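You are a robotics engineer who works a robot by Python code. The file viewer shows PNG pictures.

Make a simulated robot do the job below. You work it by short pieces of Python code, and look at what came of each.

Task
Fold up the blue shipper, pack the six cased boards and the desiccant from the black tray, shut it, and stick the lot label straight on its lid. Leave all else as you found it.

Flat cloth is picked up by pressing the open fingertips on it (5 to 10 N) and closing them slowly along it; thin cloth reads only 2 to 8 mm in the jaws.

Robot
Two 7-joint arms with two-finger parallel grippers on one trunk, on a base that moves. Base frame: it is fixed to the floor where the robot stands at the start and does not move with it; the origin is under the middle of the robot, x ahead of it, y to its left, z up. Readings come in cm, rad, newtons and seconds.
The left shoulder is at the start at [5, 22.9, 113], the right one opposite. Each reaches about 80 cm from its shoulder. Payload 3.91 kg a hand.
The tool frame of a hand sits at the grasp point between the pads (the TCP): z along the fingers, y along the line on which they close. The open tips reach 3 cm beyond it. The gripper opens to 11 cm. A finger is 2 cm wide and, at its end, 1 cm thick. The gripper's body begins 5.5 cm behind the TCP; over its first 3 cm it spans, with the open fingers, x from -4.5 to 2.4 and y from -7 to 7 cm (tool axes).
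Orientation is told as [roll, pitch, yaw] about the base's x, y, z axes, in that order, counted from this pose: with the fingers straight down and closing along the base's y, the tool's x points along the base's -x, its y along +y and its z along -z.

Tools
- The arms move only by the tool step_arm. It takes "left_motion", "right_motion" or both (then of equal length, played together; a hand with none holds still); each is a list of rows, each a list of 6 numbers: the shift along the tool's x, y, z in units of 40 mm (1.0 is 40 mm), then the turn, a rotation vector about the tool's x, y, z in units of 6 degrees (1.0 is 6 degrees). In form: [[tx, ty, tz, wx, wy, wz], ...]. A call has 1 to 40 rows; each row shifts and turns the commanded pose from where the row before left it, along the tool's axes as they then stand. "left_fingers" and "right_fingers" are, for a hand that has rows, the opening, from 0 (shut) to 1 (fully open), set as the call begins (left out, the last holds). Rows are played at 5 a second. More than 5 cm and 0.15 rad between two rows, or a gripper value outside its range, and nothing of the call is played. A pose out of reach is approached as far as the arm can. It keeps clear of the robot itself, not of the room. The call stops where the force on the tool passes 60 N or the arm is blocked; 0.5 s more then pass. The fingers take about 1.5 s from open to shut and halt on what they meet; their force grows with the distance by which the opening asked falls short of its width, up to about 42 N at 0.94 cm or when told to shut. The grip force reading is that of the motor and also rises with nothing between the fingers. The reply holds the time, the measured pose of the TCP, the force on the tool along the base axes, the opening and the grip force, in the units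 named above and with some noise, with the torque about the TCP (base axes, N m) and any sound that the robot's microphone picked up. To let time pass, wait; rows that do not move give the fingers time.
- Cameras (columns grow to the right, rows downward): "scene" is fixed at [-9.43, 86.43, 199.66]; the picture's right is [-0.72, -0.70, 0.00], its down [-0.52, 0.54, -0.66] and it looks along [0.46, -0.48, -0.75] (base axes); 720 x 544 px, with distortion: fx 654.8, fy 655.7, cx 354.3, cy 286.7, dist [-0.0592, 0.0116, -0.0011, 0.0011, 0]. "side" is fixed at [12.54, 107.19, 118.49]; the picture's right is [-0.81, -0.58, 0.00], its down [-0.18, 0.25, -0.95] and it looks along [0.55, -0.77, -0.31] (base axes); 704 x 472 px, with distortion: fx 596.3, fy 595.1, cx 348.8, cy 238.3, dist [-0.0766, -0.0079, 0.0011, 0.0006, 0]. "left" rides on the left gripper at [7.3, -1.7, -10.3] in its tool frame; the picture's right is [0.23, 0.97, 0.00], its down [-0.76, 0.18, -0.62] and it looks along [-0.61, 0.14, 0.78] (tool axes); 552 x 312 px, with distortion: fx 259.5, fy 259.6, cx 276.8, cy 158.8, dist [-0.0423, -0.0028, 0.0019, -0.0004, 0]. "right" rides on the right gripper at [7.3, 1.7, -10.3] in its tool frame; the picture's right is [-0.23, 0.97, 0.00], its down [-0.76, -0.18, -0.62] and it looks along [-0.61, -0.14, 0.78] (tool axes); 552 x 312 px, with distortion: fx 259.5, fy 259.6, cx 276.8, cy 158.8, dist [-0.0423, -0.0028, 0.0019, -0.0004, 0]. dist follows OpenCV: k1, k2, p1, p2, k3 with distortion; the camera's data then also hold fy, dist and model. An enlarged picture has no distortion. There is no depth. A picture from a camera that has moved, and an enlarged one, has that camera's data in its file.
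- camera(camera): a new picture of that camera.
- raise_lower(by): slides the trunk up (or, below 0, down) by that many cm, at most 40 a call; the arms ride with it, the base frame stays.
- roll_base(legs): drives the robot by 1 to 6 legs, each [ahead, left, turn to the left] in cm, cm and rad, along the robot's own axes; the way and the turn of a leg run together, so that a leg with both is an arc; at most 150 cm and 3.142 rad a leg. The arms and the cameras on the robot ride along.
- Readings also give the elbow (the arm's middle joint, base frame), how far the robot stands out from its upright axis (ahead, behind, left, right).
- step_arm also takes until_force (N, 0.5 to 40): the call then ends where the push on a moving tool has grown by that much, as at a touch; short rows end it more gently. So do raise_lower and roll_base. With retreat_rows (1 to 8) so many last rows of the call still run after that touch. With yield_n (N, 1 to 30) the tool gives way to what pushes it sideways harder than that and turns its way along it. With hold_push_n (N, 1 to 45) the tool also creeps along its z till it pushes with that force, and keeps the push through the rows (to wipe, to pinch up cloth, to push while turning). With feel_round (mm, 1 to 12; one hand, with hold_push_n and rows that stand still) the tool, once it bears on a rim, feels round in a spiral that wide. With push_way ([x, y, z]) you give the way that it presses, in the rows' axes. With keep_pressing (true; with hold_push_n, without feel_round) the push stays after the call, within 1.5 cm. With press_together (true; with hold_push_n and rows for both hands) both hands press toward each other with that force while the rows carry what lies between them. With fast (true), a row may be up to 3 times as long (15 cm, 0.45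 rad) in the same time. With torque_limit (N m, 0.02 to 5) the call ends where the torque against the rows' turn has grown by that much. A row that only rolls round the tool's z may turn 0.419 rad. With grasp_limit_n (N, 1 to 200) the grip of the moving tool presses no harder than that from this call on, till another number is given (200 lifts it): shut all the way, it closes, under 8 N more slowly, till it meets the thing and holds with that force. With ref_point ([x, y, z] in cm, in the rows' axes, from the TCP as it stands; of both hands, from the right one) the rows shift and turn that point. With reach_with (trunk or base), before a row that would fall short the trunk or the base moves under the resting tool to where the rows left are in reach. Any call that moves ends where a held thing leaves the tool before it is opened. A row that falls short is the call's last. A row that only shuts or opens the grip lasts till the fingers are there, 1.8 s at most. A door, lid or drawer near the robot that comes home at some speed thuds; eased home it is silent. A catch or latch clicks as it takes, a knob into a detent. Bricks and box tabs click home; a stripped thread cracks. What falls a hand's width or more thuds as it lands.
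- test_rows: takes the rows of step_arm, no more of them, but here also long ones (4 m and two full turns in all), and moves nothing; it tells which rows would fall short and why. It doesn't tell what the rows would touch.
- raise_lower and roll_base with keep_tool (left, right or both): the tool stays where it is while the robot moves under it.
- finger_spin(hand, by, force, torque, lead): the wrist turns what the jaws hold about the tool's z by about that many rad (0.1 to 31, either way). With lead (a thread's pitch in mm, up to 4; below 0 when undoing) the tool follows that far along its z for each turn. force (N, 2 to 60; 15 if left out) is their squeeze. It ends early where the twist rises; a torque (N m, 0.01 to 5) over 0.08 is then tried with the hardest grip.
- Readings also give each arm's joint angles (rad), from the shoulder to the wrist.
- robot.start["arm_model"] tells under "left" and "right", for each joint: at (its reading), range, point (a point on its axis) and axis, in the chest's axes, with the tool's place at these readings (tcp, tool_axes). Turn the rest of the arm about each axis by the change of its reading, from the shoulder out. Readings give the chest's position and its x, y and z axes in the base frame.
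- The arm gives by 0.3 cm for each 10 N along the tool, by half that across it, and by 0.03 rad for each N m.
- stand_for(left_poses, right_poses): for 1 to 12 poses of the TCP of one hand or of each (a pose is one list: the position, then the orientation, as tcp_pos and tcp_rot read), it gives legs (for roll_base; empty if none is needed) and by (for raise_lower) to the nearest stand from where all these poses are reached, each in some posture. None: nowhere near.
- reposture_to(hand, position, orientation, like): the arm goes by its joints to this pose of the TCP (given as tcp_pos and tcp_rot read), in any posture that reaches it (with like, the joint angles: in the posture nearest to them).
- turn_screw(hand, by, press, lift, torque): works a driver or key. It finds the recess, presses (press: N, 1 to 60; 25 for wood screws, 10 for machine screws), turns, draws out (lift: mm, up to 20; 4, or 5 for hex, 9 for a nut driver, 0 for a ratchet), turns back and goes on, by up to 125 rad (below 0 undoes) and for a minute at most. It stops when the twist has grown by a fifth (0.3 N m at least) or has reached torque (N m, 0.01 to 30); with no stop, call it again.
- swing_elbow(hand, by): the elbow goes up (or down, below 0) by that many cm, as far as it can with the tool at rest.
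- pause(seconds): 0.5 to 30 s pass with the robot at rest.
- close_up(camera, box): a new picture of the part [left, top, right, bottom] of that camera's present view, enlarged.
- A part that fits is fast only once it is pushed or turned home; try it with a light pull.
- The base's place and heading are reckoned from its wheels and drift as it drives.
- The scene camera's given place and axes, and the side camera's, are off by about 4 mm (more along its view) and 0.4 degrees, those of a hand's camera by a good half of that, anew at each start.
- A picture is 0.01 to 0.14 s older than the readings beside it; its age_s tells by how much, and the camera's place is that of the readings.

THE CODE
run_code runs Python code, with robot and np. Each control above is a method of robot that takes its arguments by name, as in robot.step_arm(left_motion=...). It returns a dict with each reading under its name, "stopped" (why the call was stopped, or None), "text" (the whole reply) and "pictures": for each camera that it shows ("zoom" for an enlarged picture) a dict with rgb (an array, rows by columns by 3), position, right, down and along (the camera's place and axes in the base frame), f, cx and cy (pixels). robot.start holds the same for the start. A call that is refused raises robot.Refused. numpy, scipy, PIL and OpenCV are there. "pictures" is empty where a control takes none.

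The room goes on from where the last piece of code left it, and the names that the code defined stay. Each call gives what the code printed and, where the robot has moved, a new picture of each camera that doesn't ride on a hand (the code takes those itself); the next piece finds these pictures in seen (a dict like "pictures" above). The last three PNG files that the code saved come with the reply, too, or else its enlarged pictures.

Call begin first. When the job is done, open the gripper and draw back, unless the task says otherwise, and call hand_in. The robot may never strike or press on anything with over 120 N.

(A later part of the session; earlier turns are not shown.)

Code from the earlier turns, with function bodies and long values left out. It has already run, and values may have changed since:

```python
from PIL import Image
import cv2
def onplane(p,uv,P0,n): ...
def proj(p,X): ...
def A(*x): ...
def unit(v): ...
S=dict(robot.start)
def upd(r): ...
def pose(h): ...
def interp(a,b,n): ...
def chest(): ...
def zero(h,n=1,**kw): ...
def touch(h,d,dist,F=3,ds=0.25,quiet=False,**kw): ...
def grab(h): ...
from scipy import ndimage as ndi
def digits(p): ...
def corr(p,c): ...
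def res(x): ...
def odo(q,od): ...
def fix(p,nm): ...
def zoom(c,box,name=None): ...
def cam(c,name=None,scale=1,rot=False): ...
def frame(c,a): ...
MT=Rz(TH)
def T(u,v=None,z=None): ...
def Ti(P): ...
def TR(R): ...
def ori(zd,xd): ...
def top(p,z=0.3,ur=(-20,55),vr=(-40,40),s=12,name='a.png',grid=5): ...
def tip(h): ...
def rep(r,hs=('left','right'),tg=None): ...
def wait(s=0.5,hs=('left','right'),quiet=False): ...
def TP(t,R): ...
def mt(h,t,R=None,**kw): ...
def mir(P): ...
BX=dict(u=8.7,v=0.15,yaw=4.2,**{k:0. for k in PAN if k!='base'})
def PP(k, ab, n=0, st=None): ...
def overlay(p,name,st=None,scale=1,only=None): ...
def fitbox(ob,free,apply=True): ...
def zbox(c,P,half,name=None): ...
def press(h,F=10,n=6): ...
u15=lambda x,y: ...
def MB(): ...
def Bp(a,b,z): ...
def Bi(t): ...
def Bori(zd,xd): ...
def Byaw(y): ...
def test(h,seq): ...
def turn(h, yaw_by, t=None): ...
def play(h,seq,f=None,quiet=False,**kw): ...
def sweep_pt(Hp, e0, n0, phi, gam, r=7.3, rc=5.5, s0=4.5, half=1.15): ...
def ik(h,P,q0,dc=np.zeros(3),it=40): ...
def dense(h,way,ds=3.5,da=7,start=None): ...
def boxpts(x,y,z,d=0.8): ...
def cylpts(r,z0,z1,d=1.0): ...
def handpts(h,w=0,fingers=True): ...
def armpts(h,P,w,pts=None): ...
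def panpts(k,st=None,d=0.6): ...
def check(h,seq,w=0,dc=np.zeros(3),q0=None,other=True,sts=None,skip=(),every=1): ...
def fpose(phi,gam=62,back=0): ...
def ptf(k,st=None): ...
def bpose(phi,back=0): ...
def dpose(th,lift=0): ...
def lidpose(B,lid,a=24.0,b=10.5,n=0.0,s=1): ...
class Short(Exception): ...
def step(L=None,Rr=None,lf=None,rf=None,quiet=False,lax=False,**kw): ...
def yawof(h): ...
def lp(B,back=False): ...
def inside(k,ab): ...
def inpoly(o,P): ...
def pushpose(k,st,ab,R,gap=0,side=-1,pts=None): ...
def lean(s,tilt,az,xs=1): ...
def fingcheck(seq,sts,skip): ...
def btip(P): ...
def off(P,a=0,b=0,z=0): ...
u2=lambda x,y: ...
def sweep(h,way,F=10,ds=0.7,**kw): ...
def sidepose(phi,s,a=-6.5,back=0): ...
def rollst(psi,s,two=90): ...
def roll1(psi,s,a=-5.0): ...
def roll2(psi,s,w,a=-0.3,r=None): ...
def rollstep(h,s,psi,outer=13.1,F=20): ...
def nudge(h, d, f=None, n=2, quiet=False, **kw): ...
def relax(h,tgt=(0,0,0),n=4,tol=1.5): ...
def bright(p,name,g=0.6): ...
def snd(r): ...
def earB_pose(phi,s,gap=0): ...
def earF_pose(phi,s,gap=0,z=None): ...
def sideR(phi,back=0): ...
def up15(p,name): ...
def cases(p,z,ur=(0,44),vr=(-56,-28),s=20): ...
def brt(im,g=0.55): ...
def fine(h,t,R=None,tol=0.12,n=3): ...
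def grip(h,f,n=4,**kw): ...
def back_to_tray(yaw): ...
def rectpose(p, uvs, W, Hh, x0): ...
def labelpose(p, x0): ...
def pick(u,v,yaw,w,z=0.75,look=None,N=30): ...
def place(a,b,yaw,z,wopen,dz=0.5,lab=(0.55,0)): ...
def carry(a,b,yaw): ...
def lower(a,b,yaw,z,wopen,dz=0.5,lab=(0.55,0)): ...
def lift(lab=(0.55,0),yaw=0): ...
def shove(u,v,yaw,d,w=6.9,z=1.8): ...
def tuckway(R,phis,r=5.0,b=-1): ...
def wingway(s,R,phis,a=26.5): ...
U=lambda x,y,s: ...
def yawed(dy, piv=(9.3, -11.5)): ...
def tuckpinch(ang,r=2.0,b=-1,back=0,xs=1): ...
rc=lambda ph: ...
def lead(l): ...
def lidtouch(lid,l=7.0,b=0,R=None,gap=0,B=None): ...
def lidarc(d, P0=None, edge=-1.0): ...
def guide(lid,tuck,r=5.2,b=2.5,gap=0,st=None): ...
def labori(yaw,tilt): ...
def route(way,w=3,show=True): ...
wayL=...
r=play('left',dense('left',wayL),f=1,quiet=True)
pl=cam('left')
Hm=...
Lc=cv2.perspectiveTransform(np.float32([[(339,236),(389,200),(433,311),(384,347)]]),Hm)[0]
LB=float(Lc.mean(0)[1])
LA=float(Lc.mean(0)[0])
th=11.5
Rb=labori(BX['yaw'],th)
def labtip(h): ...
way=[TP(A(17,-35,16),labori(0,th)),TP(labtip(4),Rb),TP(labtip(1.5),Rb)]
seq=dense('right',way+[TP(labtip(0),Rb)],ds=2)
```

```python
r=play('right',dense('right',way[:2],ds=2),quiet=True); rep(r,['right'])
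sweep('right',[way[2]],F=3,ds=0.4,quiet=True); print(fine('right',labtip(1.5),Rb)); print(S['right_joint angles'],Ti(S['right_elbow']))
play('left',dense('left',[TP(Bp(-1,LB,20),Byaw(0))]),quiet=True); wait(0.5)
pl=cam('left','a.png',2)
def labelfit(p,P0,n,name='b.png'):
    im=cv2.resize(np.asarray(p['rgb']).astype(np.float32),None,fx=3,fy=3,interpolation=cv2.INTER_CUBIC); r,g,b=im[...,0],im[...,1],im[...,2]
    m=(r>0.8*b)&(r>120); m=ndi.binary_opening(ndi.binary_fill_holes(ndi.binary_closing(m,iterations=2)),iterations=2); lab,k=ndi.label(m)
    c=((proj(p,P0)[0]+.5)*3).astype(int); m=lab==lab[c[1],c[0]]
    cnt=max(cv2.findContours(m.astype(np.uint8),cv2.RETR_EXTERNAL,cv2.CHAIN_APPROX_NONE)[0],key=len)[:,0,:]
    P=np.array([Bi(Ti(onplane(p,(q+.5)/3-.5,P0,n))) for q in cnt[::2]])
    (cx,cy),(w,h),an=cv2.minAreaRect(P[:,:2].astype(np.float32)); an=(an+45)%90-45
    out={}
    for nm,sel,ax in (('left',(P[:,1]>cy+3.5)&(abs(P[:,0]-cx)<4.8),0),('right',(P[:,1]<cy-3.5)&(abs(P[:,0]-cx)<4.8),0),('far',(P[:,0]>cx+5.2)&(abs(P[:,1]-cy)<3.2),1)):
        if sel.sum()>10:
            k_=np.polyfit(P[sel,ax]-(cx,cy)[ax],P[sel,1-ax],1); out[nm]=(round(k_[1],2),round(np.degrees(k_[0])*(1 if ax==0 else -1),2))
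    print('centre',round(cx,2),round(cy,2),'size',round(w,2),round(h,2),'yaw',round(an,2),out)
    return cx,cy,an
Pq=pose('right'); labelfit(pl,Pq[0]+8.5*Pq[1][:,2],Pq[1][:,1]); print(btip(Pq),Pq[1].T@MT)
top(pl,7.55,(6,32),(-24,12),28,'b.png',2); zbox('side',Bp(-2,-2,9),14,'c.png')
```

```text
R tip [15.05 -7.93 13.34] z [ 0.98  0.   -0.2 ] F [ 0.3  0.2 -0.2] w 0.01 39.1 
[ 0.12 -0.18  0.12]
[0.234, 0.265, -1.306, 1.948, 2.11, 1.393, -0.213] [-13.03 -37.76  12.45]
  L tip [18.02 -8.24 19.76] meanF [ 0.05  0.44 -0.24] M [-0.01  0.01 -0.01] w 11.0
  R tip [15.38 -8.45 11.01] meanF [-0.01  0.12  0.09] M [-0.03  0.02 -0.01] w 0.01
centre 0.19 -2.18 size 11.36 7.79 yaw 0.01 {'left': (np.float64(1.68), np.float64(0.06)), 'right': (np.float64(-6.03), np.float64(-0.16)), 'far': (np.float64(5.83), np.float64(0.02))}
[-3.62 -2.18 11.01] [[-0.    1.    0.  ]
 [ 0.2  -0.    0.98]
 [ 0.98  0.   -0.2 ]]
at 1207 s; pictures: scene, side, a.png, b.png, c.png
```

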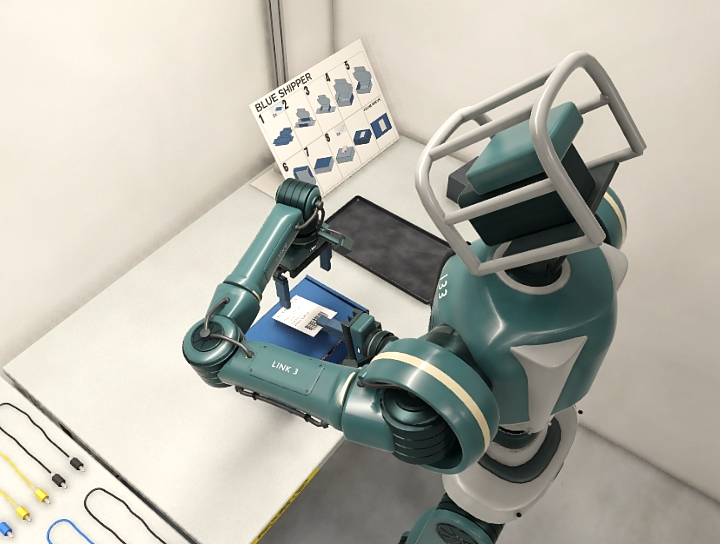

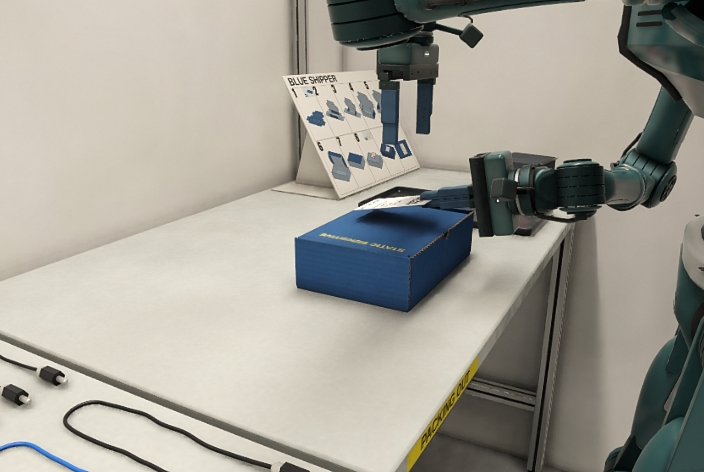

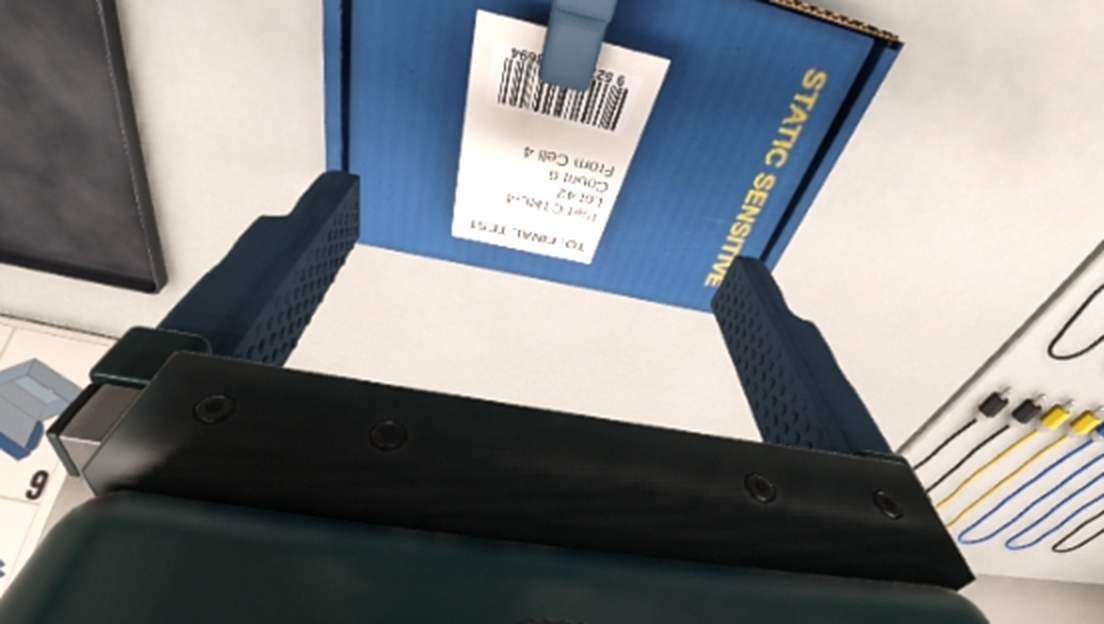

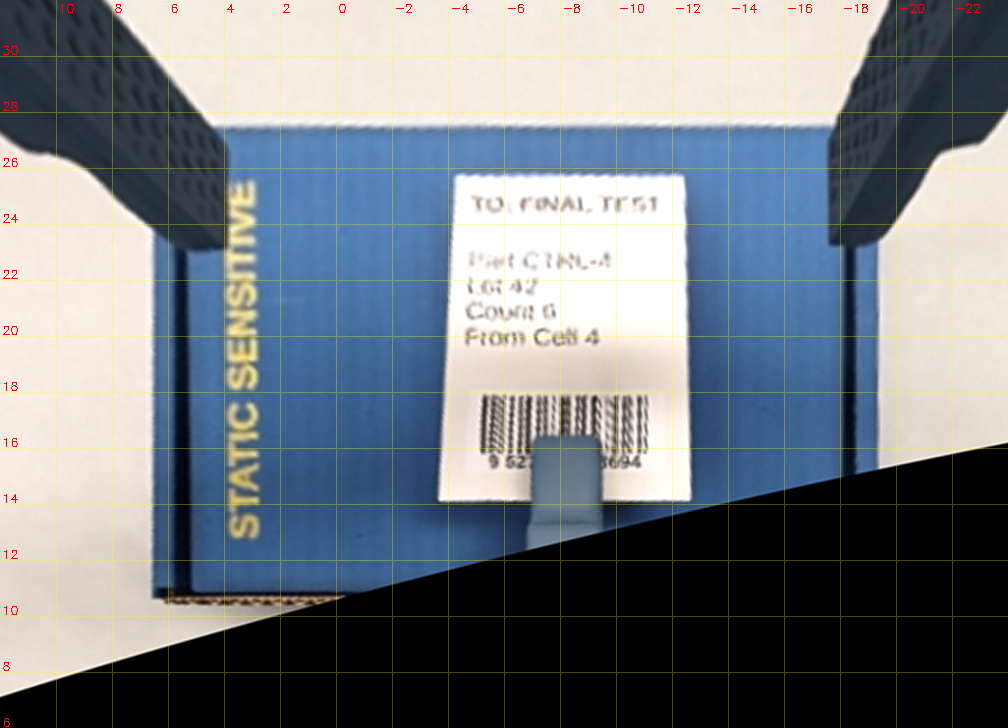

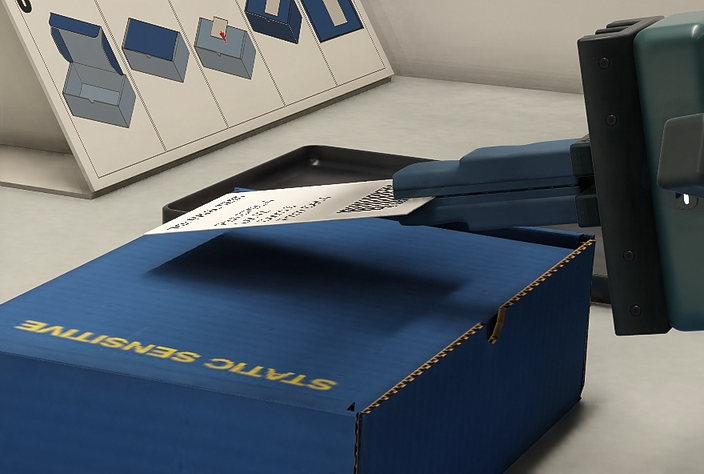

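```python
nudge('right',(-0.12,0.05,0),quiet=True)
r=touch('right',(0,0,-1),2.0,F=1.8,ds=0.08,quiet=True); print(btip(pose('right')),r.get('stopped')); r=wait(0.5,hs=('right',)); rep(r,[])
pl=cam('left'); Pq=pose('right'); labelfit(pl,Pq[0]+8.5*Pq[1][:,2],Pq[1][:,1])
zbox('side',Bp(-2,-2,9),14,'c.png')
```

```text
[-3.89 -2.01  9.35] stopped in row 25 (right hand): the force on the tool changed by as much as was asked; the commanded pose now lies on the row's line, as far along as the tool got
  R tip [15.11 -8.28  9.36] meanF [0.26 0.34 0.76] M [-0.06 -0.16  0.01] w 0.01
centre 0.11 -2.07 size 11.39 7.79 yaw 0.01 {'left': (np.float64(1.79), np.float64(0.12)), 'right': (np.float64(-5.91), np.float64(-0.28)), 'far': (np.float64(5.76), np.float64(0.12))}
at 1214 s; pictures: scene, side, c.png
```

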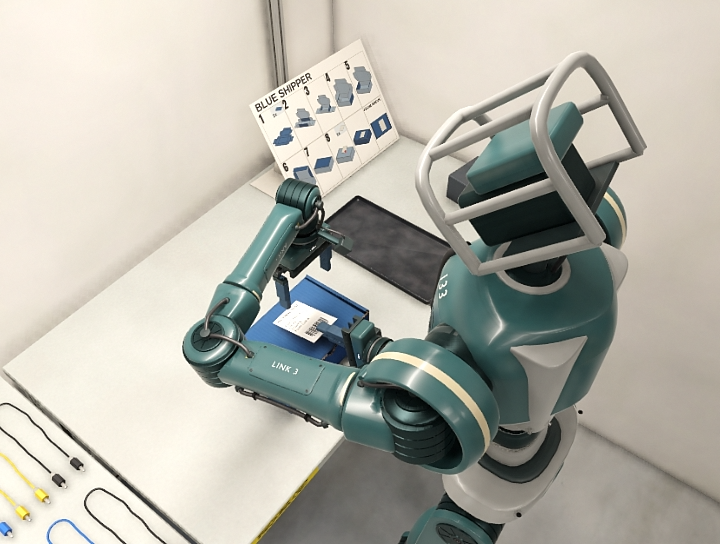

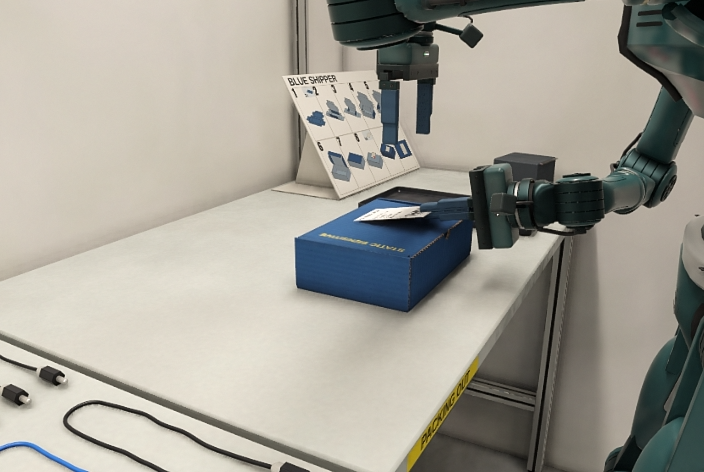

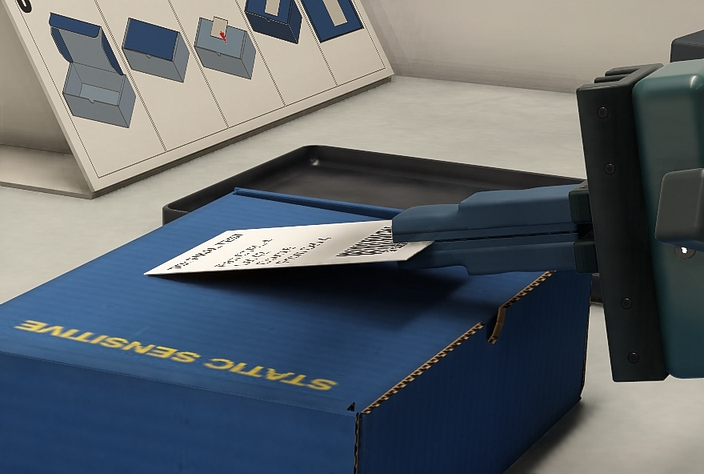

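```python
seq=dense('left',[TP(Bp(5.3,-2.05,13),Byaw(0)),TP(Bp(5.3,-2.05,9.2),Byaw(0))],ds=1.5); check('left',seq,3.5,every=2)
r=play('left',seq,f=3.5/11,quiet=True); print(fine('left',Bp(5.3,-2.05,9.0),Byaw(0)))
r=touch('left',(0,0,-1),1.8,F=2.0,ds=0.08,quiet=True); print(btip(pose('left')),r.get('stopped'))
r=zero('left',5,hold_push_n=4,keep_pressing=True); rep(r); wait(0.5)
cam('left','a.png',2); zbox('side',Bp(-2,-2,9),14,'c.png')
```

```text
left 10 {'err': (0.0, 9), 'ang': (0.0, 9), 'marg': (0.31, 0, 6), 'other': (7.2, 9), 'table': (9.2, 9), 'body': (9.3, 9, 'lid')} q [ 1.3   0.16 -1.51  1.27 -1.83  1.51 -2.03]
[-0.04 -0.04 -0.21]
[ 5.22 -2.14  7.79] stopped in row 17 (left hand): the force on the tool changed by as much as was asked; the commanded pose now lies on the row's line, as far along as the tool got
L tip [24.22 -8.41  7.77] z [ 0.01  0.   -1.  ] F [ 0.5 -0.6  3.7] w 3.46 0.2 
R tip [15.09 -8.28  9.37] z [ 0.98  0.   -0.2 ] F [ 0.7 -0.2  0.8] w 0.01 38.4 
   left_still pressing with 4
  L tip [24.22 -8.41  7.77] meanF [ 0.72 -0.52  3.76] M [-0.06  0.03  0.02] w 3.46
  R tip [15.08 -8.28  9.38] meanF [0.25 0.3  0.84] M [-0.04 -0.07  0.01] w 0.01
at 1224 s; pictures: scene, side, a.png, c.png
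```

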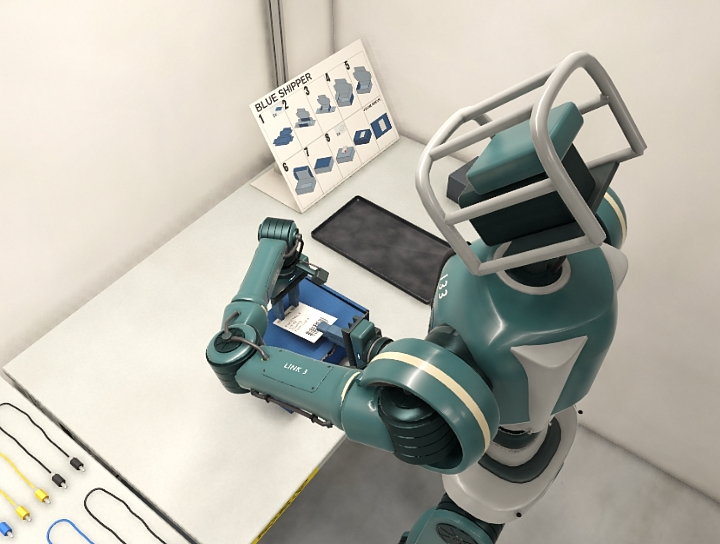

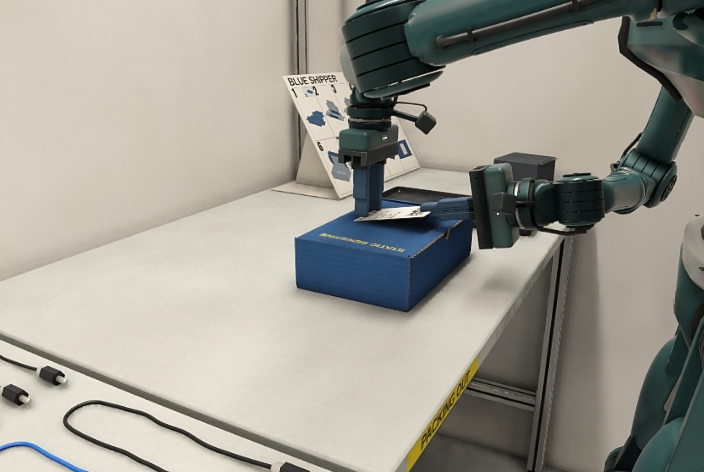

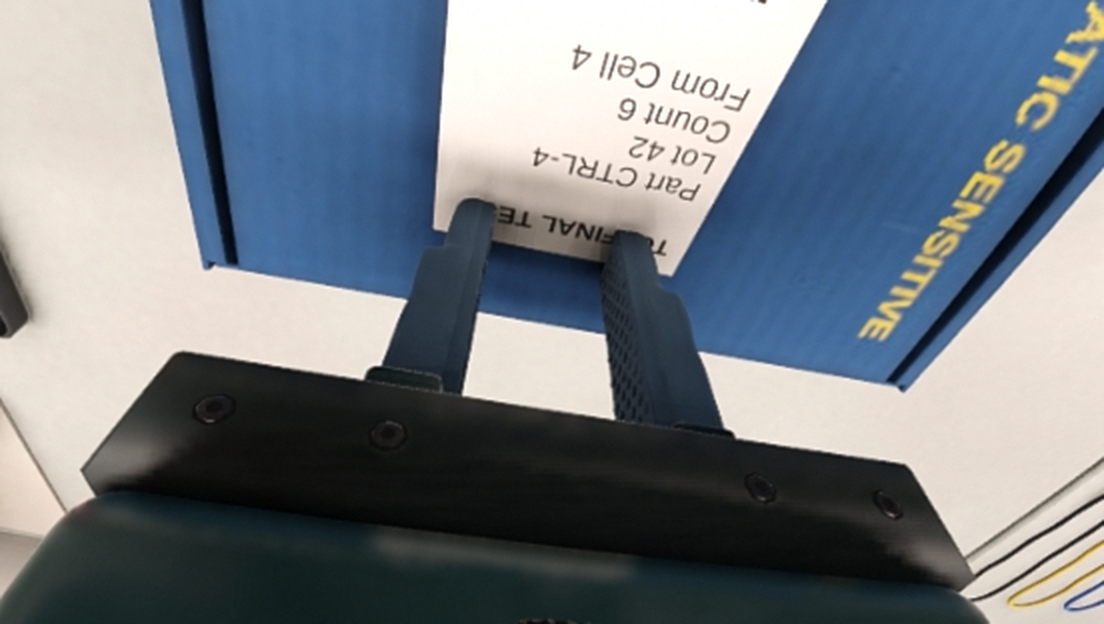

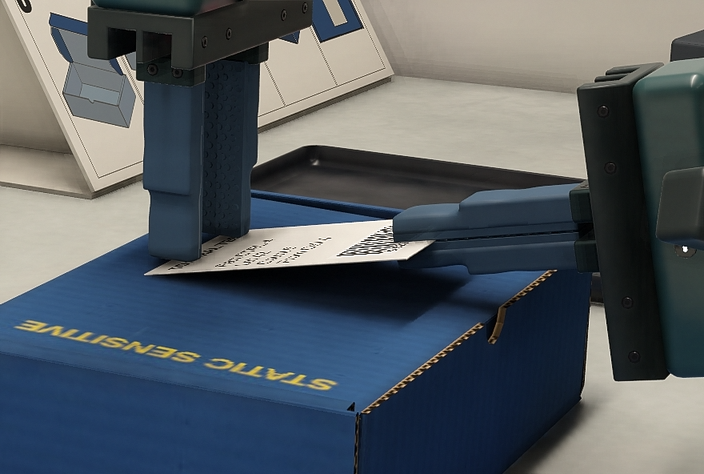

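```python
P=pose('right'); seq=dense('right',[off(P,-3.5,0,0)],ds=0.15); test('right',seq)
rep(grip('right',0.8/11,5)); 
r=play('right',dense('right',[off(pose('right'),-3.5,0,0)],ds=0.15),until_force=5,quiet=True); rep(r); r=wait(0.5); rep(r,[])
cam('left','a.png',2); zbox('side',Bp(-2,-2,9),14,'c.png')
```

```text
right every row is in reach
L tip [24.2  -8.42  7.7 ] z [ 0.  0. -1.] F [-1.4 -0.8  4.2] w 3.46 0.1 
R tip [15.07 -8.29  9.38] z [ 0.98  0.   -0.2 ] F [-0.8  0.5 -0.9] w 0.81 0.3 
   left_still pressing with 4
L tip [24.23 -8.44  7.48] z [ 0.01  0.   -1.  ] F [0.1 1.3 2.6] w 3.44 0.0 
R tip [11.78 -8.25  9.17] z [ 0.98  0.   -0.2 ] F [-0.1 -0.2  0. ] w 0.81 0.0 
   left_still pressing with 4
  L tip [24.23 -8.44  7.48] meanF [-0.43  0.39  4.2 ] M [-0.01 -0.03 -0.02] w 3.44
  R tip [11.79 -8.27  9.16] meanF [0.13 0.35 0.47] M [-0.02  0.01  0.02] w 0.81
   left_still pressing with 4
at 1231 s; pictures: scene, side, a.png, c.png
```

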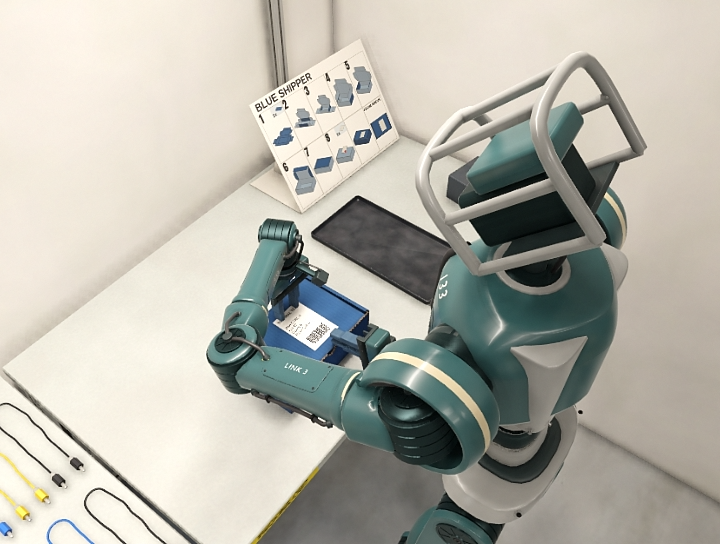

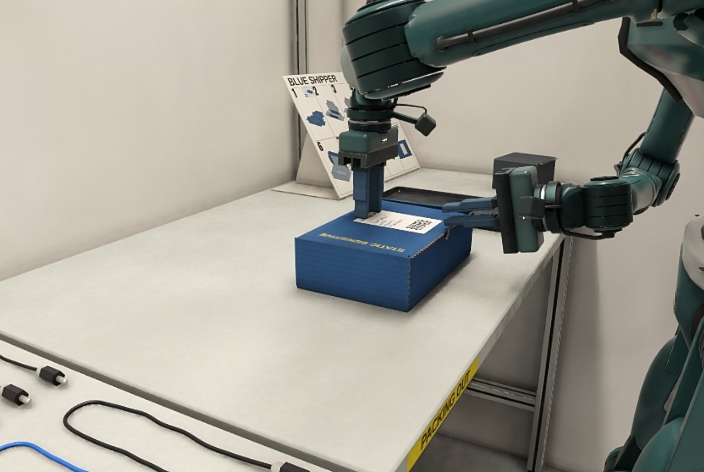

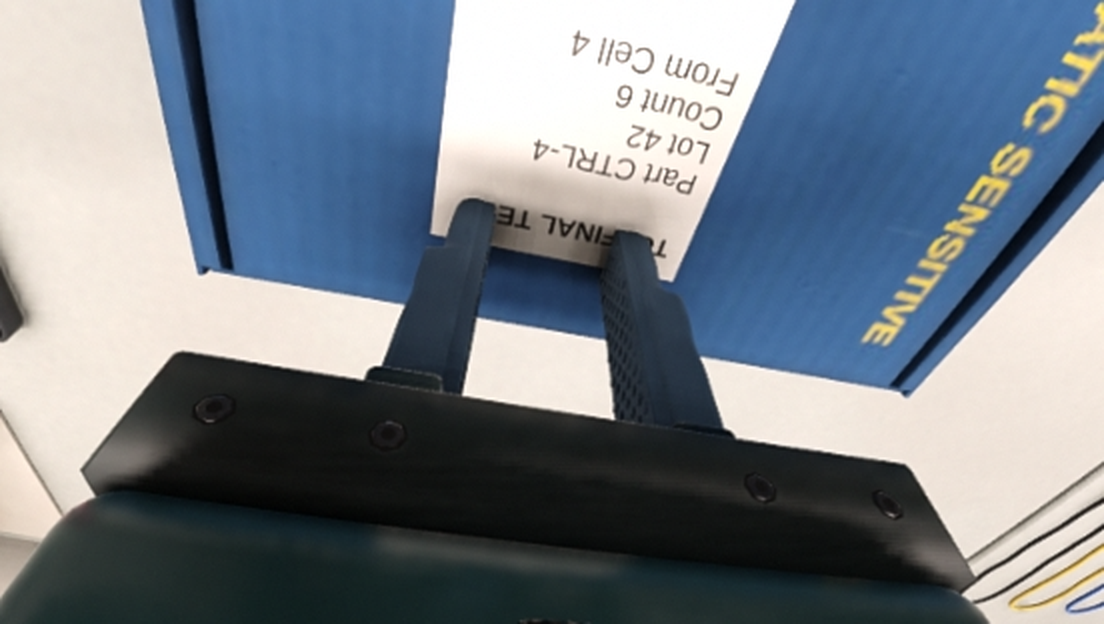

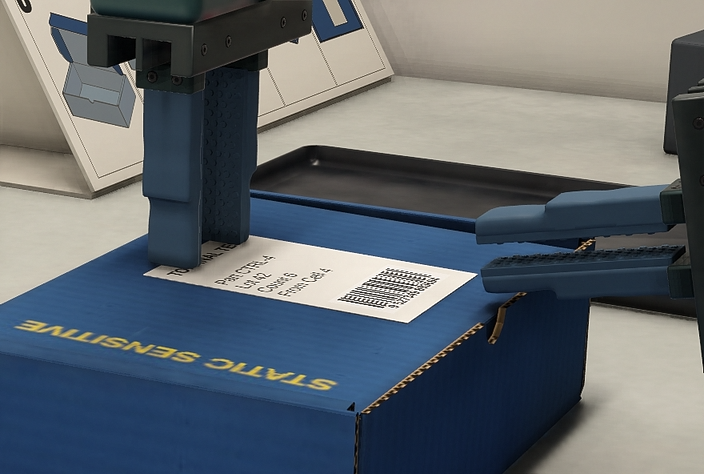

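```python
P=pose('right'); way=[off(P,0,-2,6),TP(A(18,-35,18),labori(0,15)),TP(A(22,-48,22),labori(-4,12))]
seq=dense('right',way,ds=2); check('right',seq,1,every=3); test('right',seq)
r=play('right',seq,quiet=True); rep(r,['right'])
def dab(a,b,w,F=10):
    R=Byaw(0)
    play('left',dense('left',[TP(Bp(a,b,8.6),R)],ds=1.5),f=w/11,quiet=True); zero('left',2)
    r=touch('left',(0,0,-1),1.8,F=3,ds=0.12,quiet=True); z0=tip('left')[2]
    r=zero('left',8,hold_push_n=F); t=btip(pose('left'))
    print('at',t.round(2),'first touch',round(z0,2),'F',(np.array(r['left_mean force'])@MT).round(1),r.get('heard'),r.get('stopped'))
    nudge('left',(0,0,0.6),quiet=True); mt('left',tip('left')*A(1,1,0)+A(0,0,8.8),quiet=True)
r=zero('left',8,hold_push_n=10); rep(r,['left'])
nudge('left',(0,0,0.6),quiet=True); mt('left',tip('left')*A(1,1,0)+A(0,0,8.8),quiet=True)
dab(0,-2.05,0); dab(-4.4,-2.05,4.8)
zbox('side',Bp(-2,-2,9),14,'c.png')
```

```text
right 24 {'err': (0.0, 23), 'ang': (0.0, 23), 'marg': (0.08, 12, 4), 'other': (3.9, 3), 'table': (5.5, 0), 'body': (6.8, 0, 'F')} q [ 0.33  1.63 -0.95  2.24  2.54  0.8   0.52]
right every row is in reach
R tip [ 22.03 -47.66  21.97] z [ 0.97 -0.06 -0.21] F [-0.2 -0.3  0.5] w 0.81 0.0 
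   left_still pressing with 4
L tip [24.24 -8.45  7.46] z [ 0.01  0.   -1.  ] F [-1.4  1.1  9.4] w 3.43 0.0 
at [-0.07 -2.21  7.23] first touch 7.27 F [-1.4  1.7  9.3] None None
at [-4.32 -2.06  7.1 ] first touch 7.14 F [-1.1  1.4  9.4] None None
at 1257 s; pictures: scene, side, c.png
```

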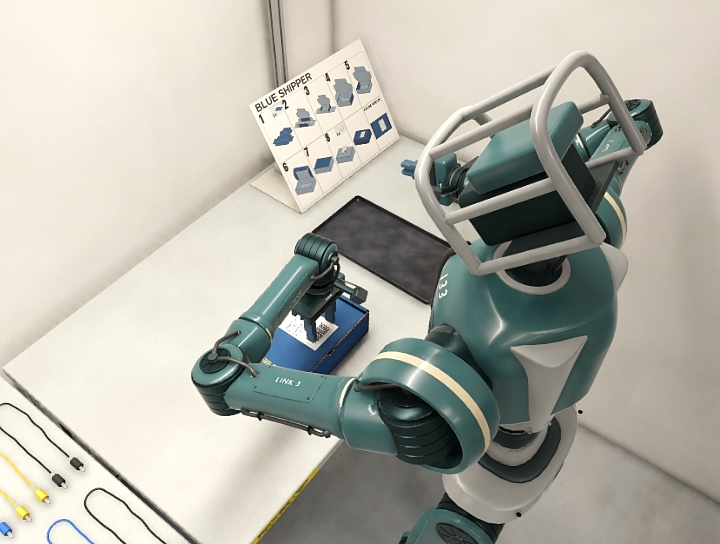

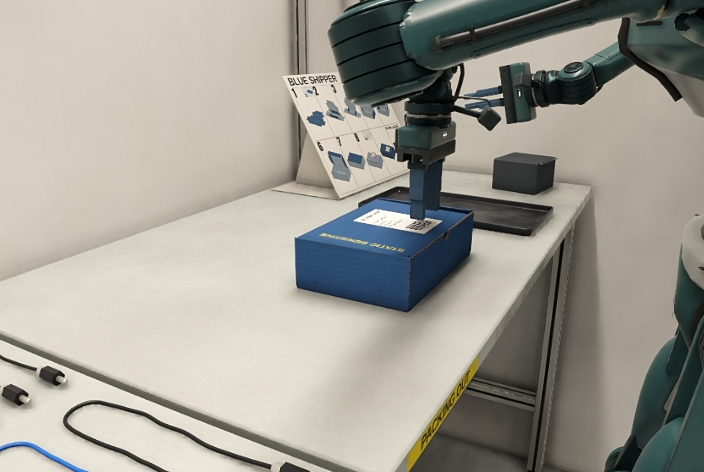

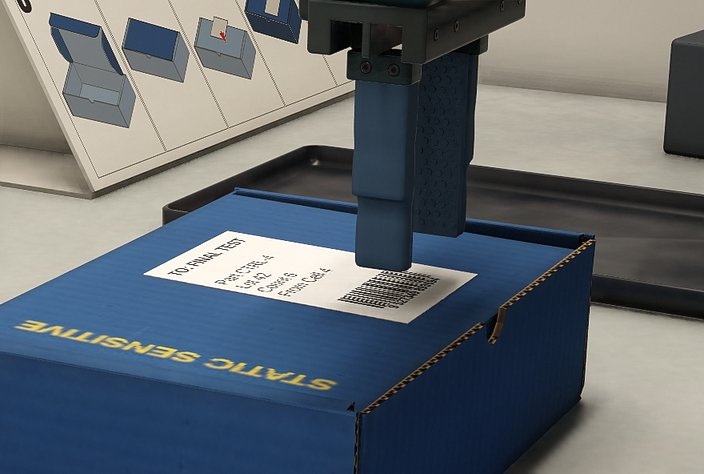

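```python
pts=[(-4.5,0.55),(-4.5,-2.05),(-4.5,-4.65),(-1.5,-4.65),(-1.9,-2.05),(-1.5,0.55),(1.5,0.55),(1.9,-2.05),(1.5,-4.65),(4.5,-4.65),(4.5,-2.05),(4.5,0.55)]
for a_,b_ in pts: dab(a_,b_,0,F=12)
play('left',dense('left',[TP(Bp(3,-2,14),Byaw(0)),TP(Bp(-4,-1,21),Byaw(0))]),f=1,quiet=True); wait(0.5,quiet=True)
pl=cam('left','a.png',2)
n_=MT@unit(A(-0.037,0,1)); labelfit(pl,T(Bp(0,-2,7.27)),n_)
top(pl,7.35,(6,32),(-24,12),28,'b.png',2); zbox('side',Bp(-2,-2,7),17,'c.png')
```

```text
at [-4.61  0.5   7.18] first touch 7.23 F [-2.6  1.4 11.1] None None
at [-4.54 -2.07  7.22] first touch 7.27 F [-1.5  1.7 11.1] None None
at [-4.33 -4.77  7.14] first touch 7.15 F [-1.9  1.5 11.1] None None
at [-1.38 -4.75  7.33] first touch 7.37 F [-1.7  2.2 11.1] None None
at [-1.84 -1.88  7.32] first touch 7.36 F [-3.1  3.4 11.2] None None
at [-1.46  0.58  7.19] first touch 7.23 F [-2.2  2.1 11.3] None None
at [1.26 0.53 7.33] first touch 7.38 F [-2.2  2.1 11.3] None None
at [ 2.01 -2.15  7.36] first touch 7.4 F [-1.8  2.3 11.3] None None
at [ 1.56 -4.63  7.4 ] first touch 7.45 F [-1.6  2.2 10.9] None None
at [ 4.56 -4.26  7.33] first touch 7.38 F [-1.   1.  10.6] None None
at [ 4.25 -2.12  7.37] first touch 7.52 F [-1.9  2.1 11.3] None None
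at [4.59 0.17 7.36] first touch 7.41 F [-3.2  1.6 10.9] None None
centre 0.15 -1.94 size 11.49 7.74 yaw 0.02 {'left': (np.float64(1.9), np.float64(-0.13)), 'right': (np.float64(-5.77), np.float64(0.09)), 'far': (np.float64(5.84), np.float64(-0.0))}
at 1354 s; pictures: scene, side, a.png, b.png, c.png
```

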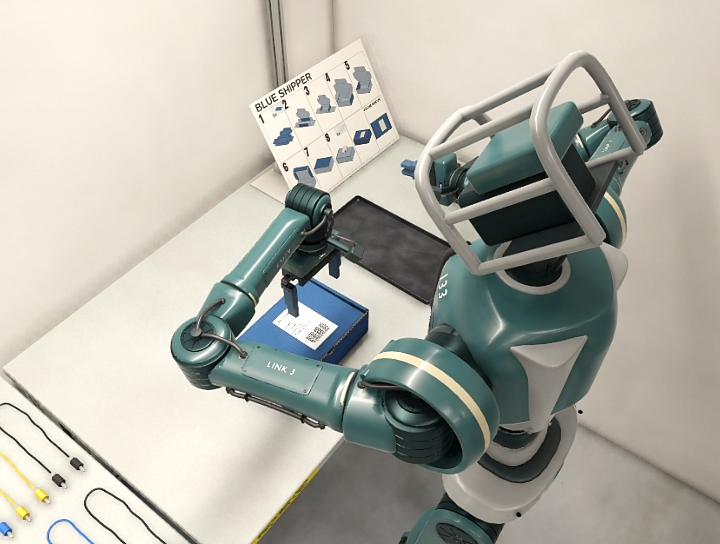

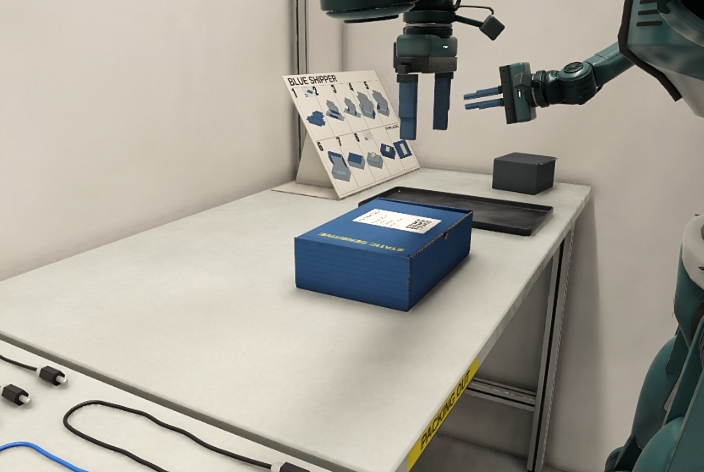

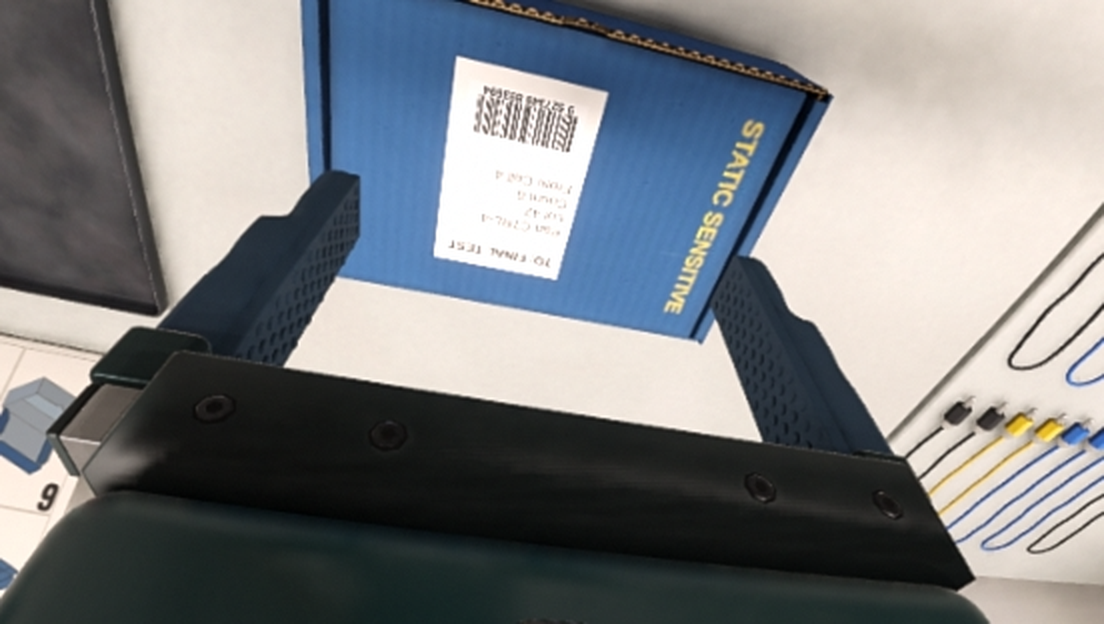

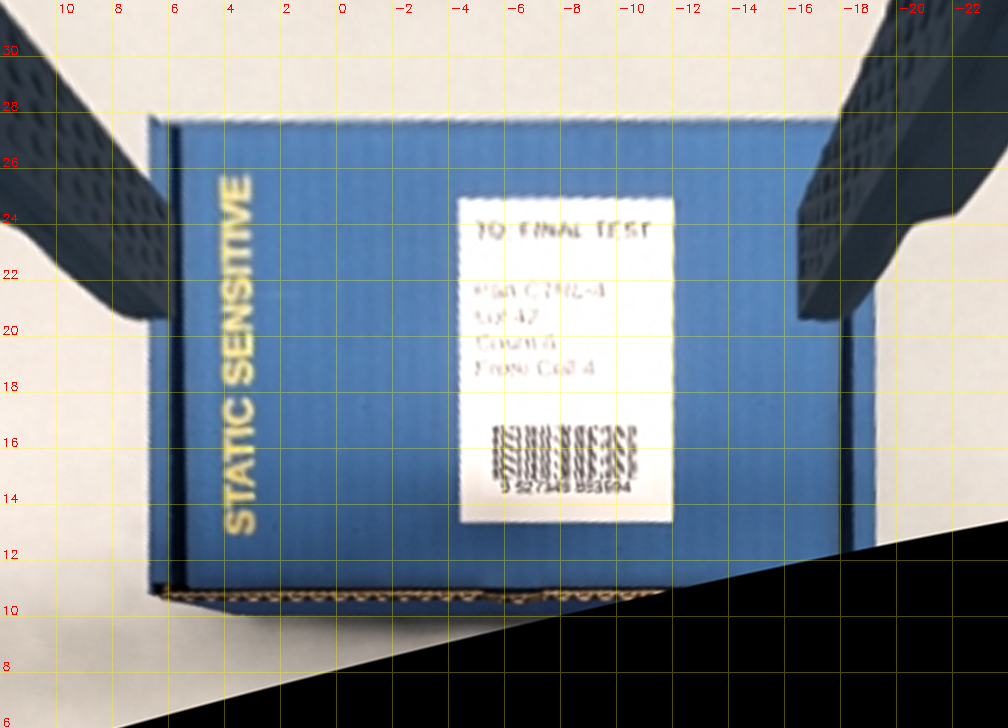

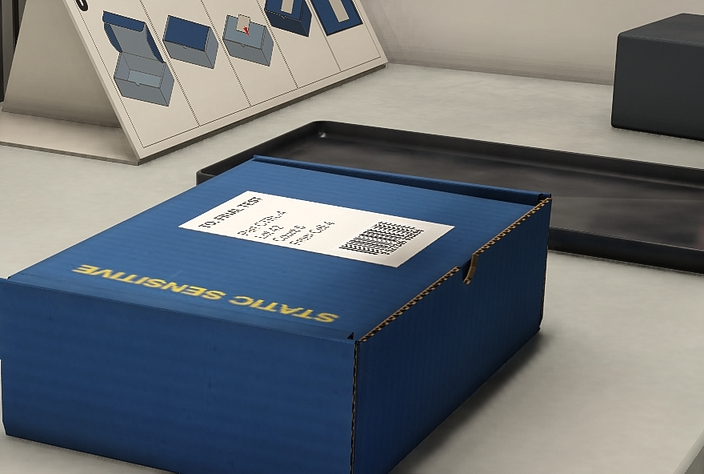

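```python
za=zbox('side',Bp(0,-2,7.3),10)
R=Byaw(0); play('left',dense('left',[TP(Bp(0,-2,13),R),TP(Bp(0,-2,8.6),R)],ds=1.5),f=0,quiet=True); zero('left',3)
touch('left',(0,0,-1),1.8,F=2,ds=0.1,quiet=True); zero('left',4,hold_push_n=3); t0=tip('left')
r=upd(robot.step_arm(left_motion=[[0,0.025,0,0,0,0]]*6+[[0]*6]*2,hold_push_n=3)); print(tip('left')-t0,np.array(r['left_mean force'])@MT,r.get('heard'))
nudge('left',(0,0,0.8),quiet=True); mt('left',tip('left')+A(0,0,12),quiet=True); wait(0.5,quiet=True)
zb=zbox('side',Bp(0,-2,7.3),10)
a_=np.asarray(za['rgb']).astype(float); b_=np.asarray(zb['rgb']).astype(float)
Image.fromarray(np.concatenate([a_,b_,np.clip(128+2*(b_-a_),0,255)],0).astype(np.uint8)).save('a.png')
```

```text
[0.09 0.51 0.16] [-0.03 -2.31  3.26] None
at 1366 s; pictures: scene, side, a.png
```

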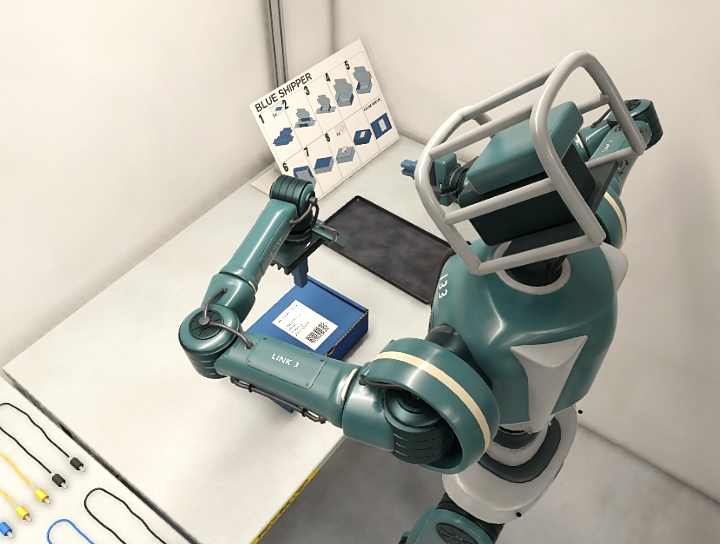

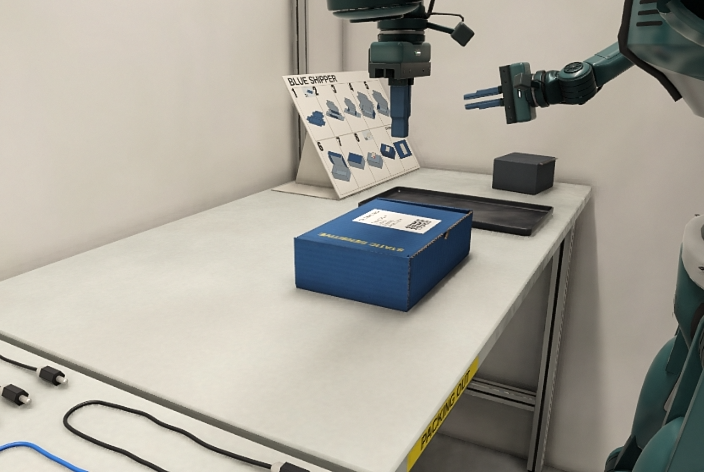

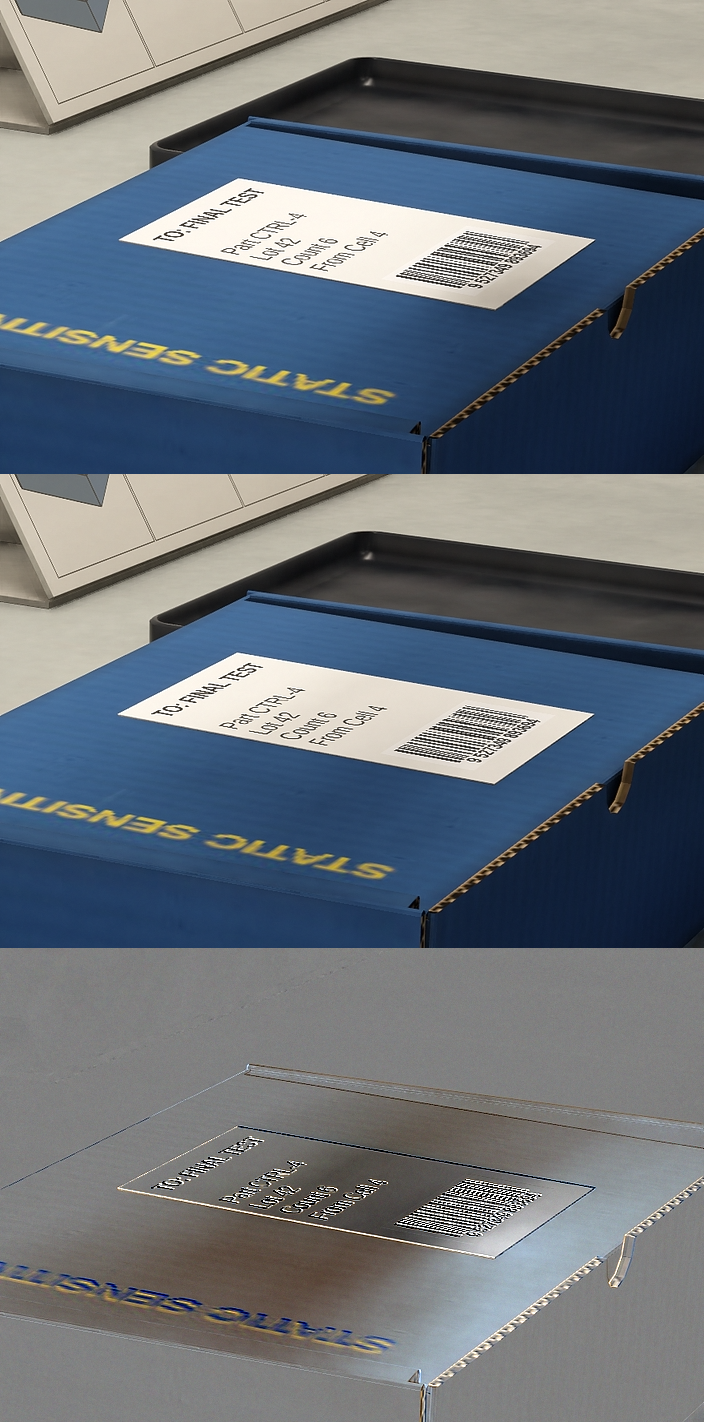

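```python
wayL=[TP(A(14,10,23),Byaw(30)),TP(A(6,30,24),Byaw(20))]
seq=dense('left',wayL); check('left',seq,11,every=3); test('left',seq)
r=play('left',seq,f=1,quiet=True); rep(r,['left'])
seq=dense('right',[TP(A(16,-55,26),labori(-8,15))]); test('right',seq); r=play('right',seq,f=1,quiet=True); grip('right',1,6)
z0=zbox('side',Bp(0,0,5),19)
r=wait(15); rep(r)
z1=zbox('side',Bp(0,0,5),19); print('change over 15 s',np.abs(np.asarray(z1['rgb']).astype(float)-np.asarray(z0['rgb'])).mean())
zbox('scene',Bp(0,0,5),21,'a.png')
im=[]
for c in ('scene','side'):
    s0=np.asarray(robot.start['pictures'][c]['rgb']).astype(np.uint8); s1=np.asarray(cam(c)['rgb']).astype(np.uint8); im.append(np.concatenate([s0,s1],1))
Image.fromarray(im[0]).save('b.png'); Image.fromarray(im[1]).save('c.png')
```

```text
left 13 {'err': (0.0, 12), 'ang': (0.0, 12), 'marg': (0.29, 10, 4), 'other': (25.1, 0), 'table': (20.5, 0), 'body': (20.8, 0, '3L')} q [ 1.59  1.6  -1.42  2.21 -1.47  1.7  -2.17]
left every row is in reach
L tip [ 6.27 30.28 23.89] z [ 0.  0. -1.] F [0.7 0.1 0.1] w 11.02 0.0 
right every row is in reach
  L tip [ 6.29 30.24 23.9 ] meanF [ 0.    0.02 -0.05] M [-0.02 -0.01  0.  ] w 11.02
  R tip [ 16.15 -55.41  25.94] meanF [ 0.07 -0.02 -0.03] M [-0.02  0.    0.02] w 10.99
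L tip [ 6.29 30.24 23.9 ] z [ 0.  0. -1.] F [-0.4  0.1  0.2] w 11.02 0.0 
R tip [ 16.15 -55.41  25.94] z [ 0.96 -0.13 -0.26] F [ 0.2 -0.2  0.2] w 10.99 0.0 
change over 15 s 0.8149613220815752
at 1387 s; pictures: scene, side, a.png, b.png, c.png
```

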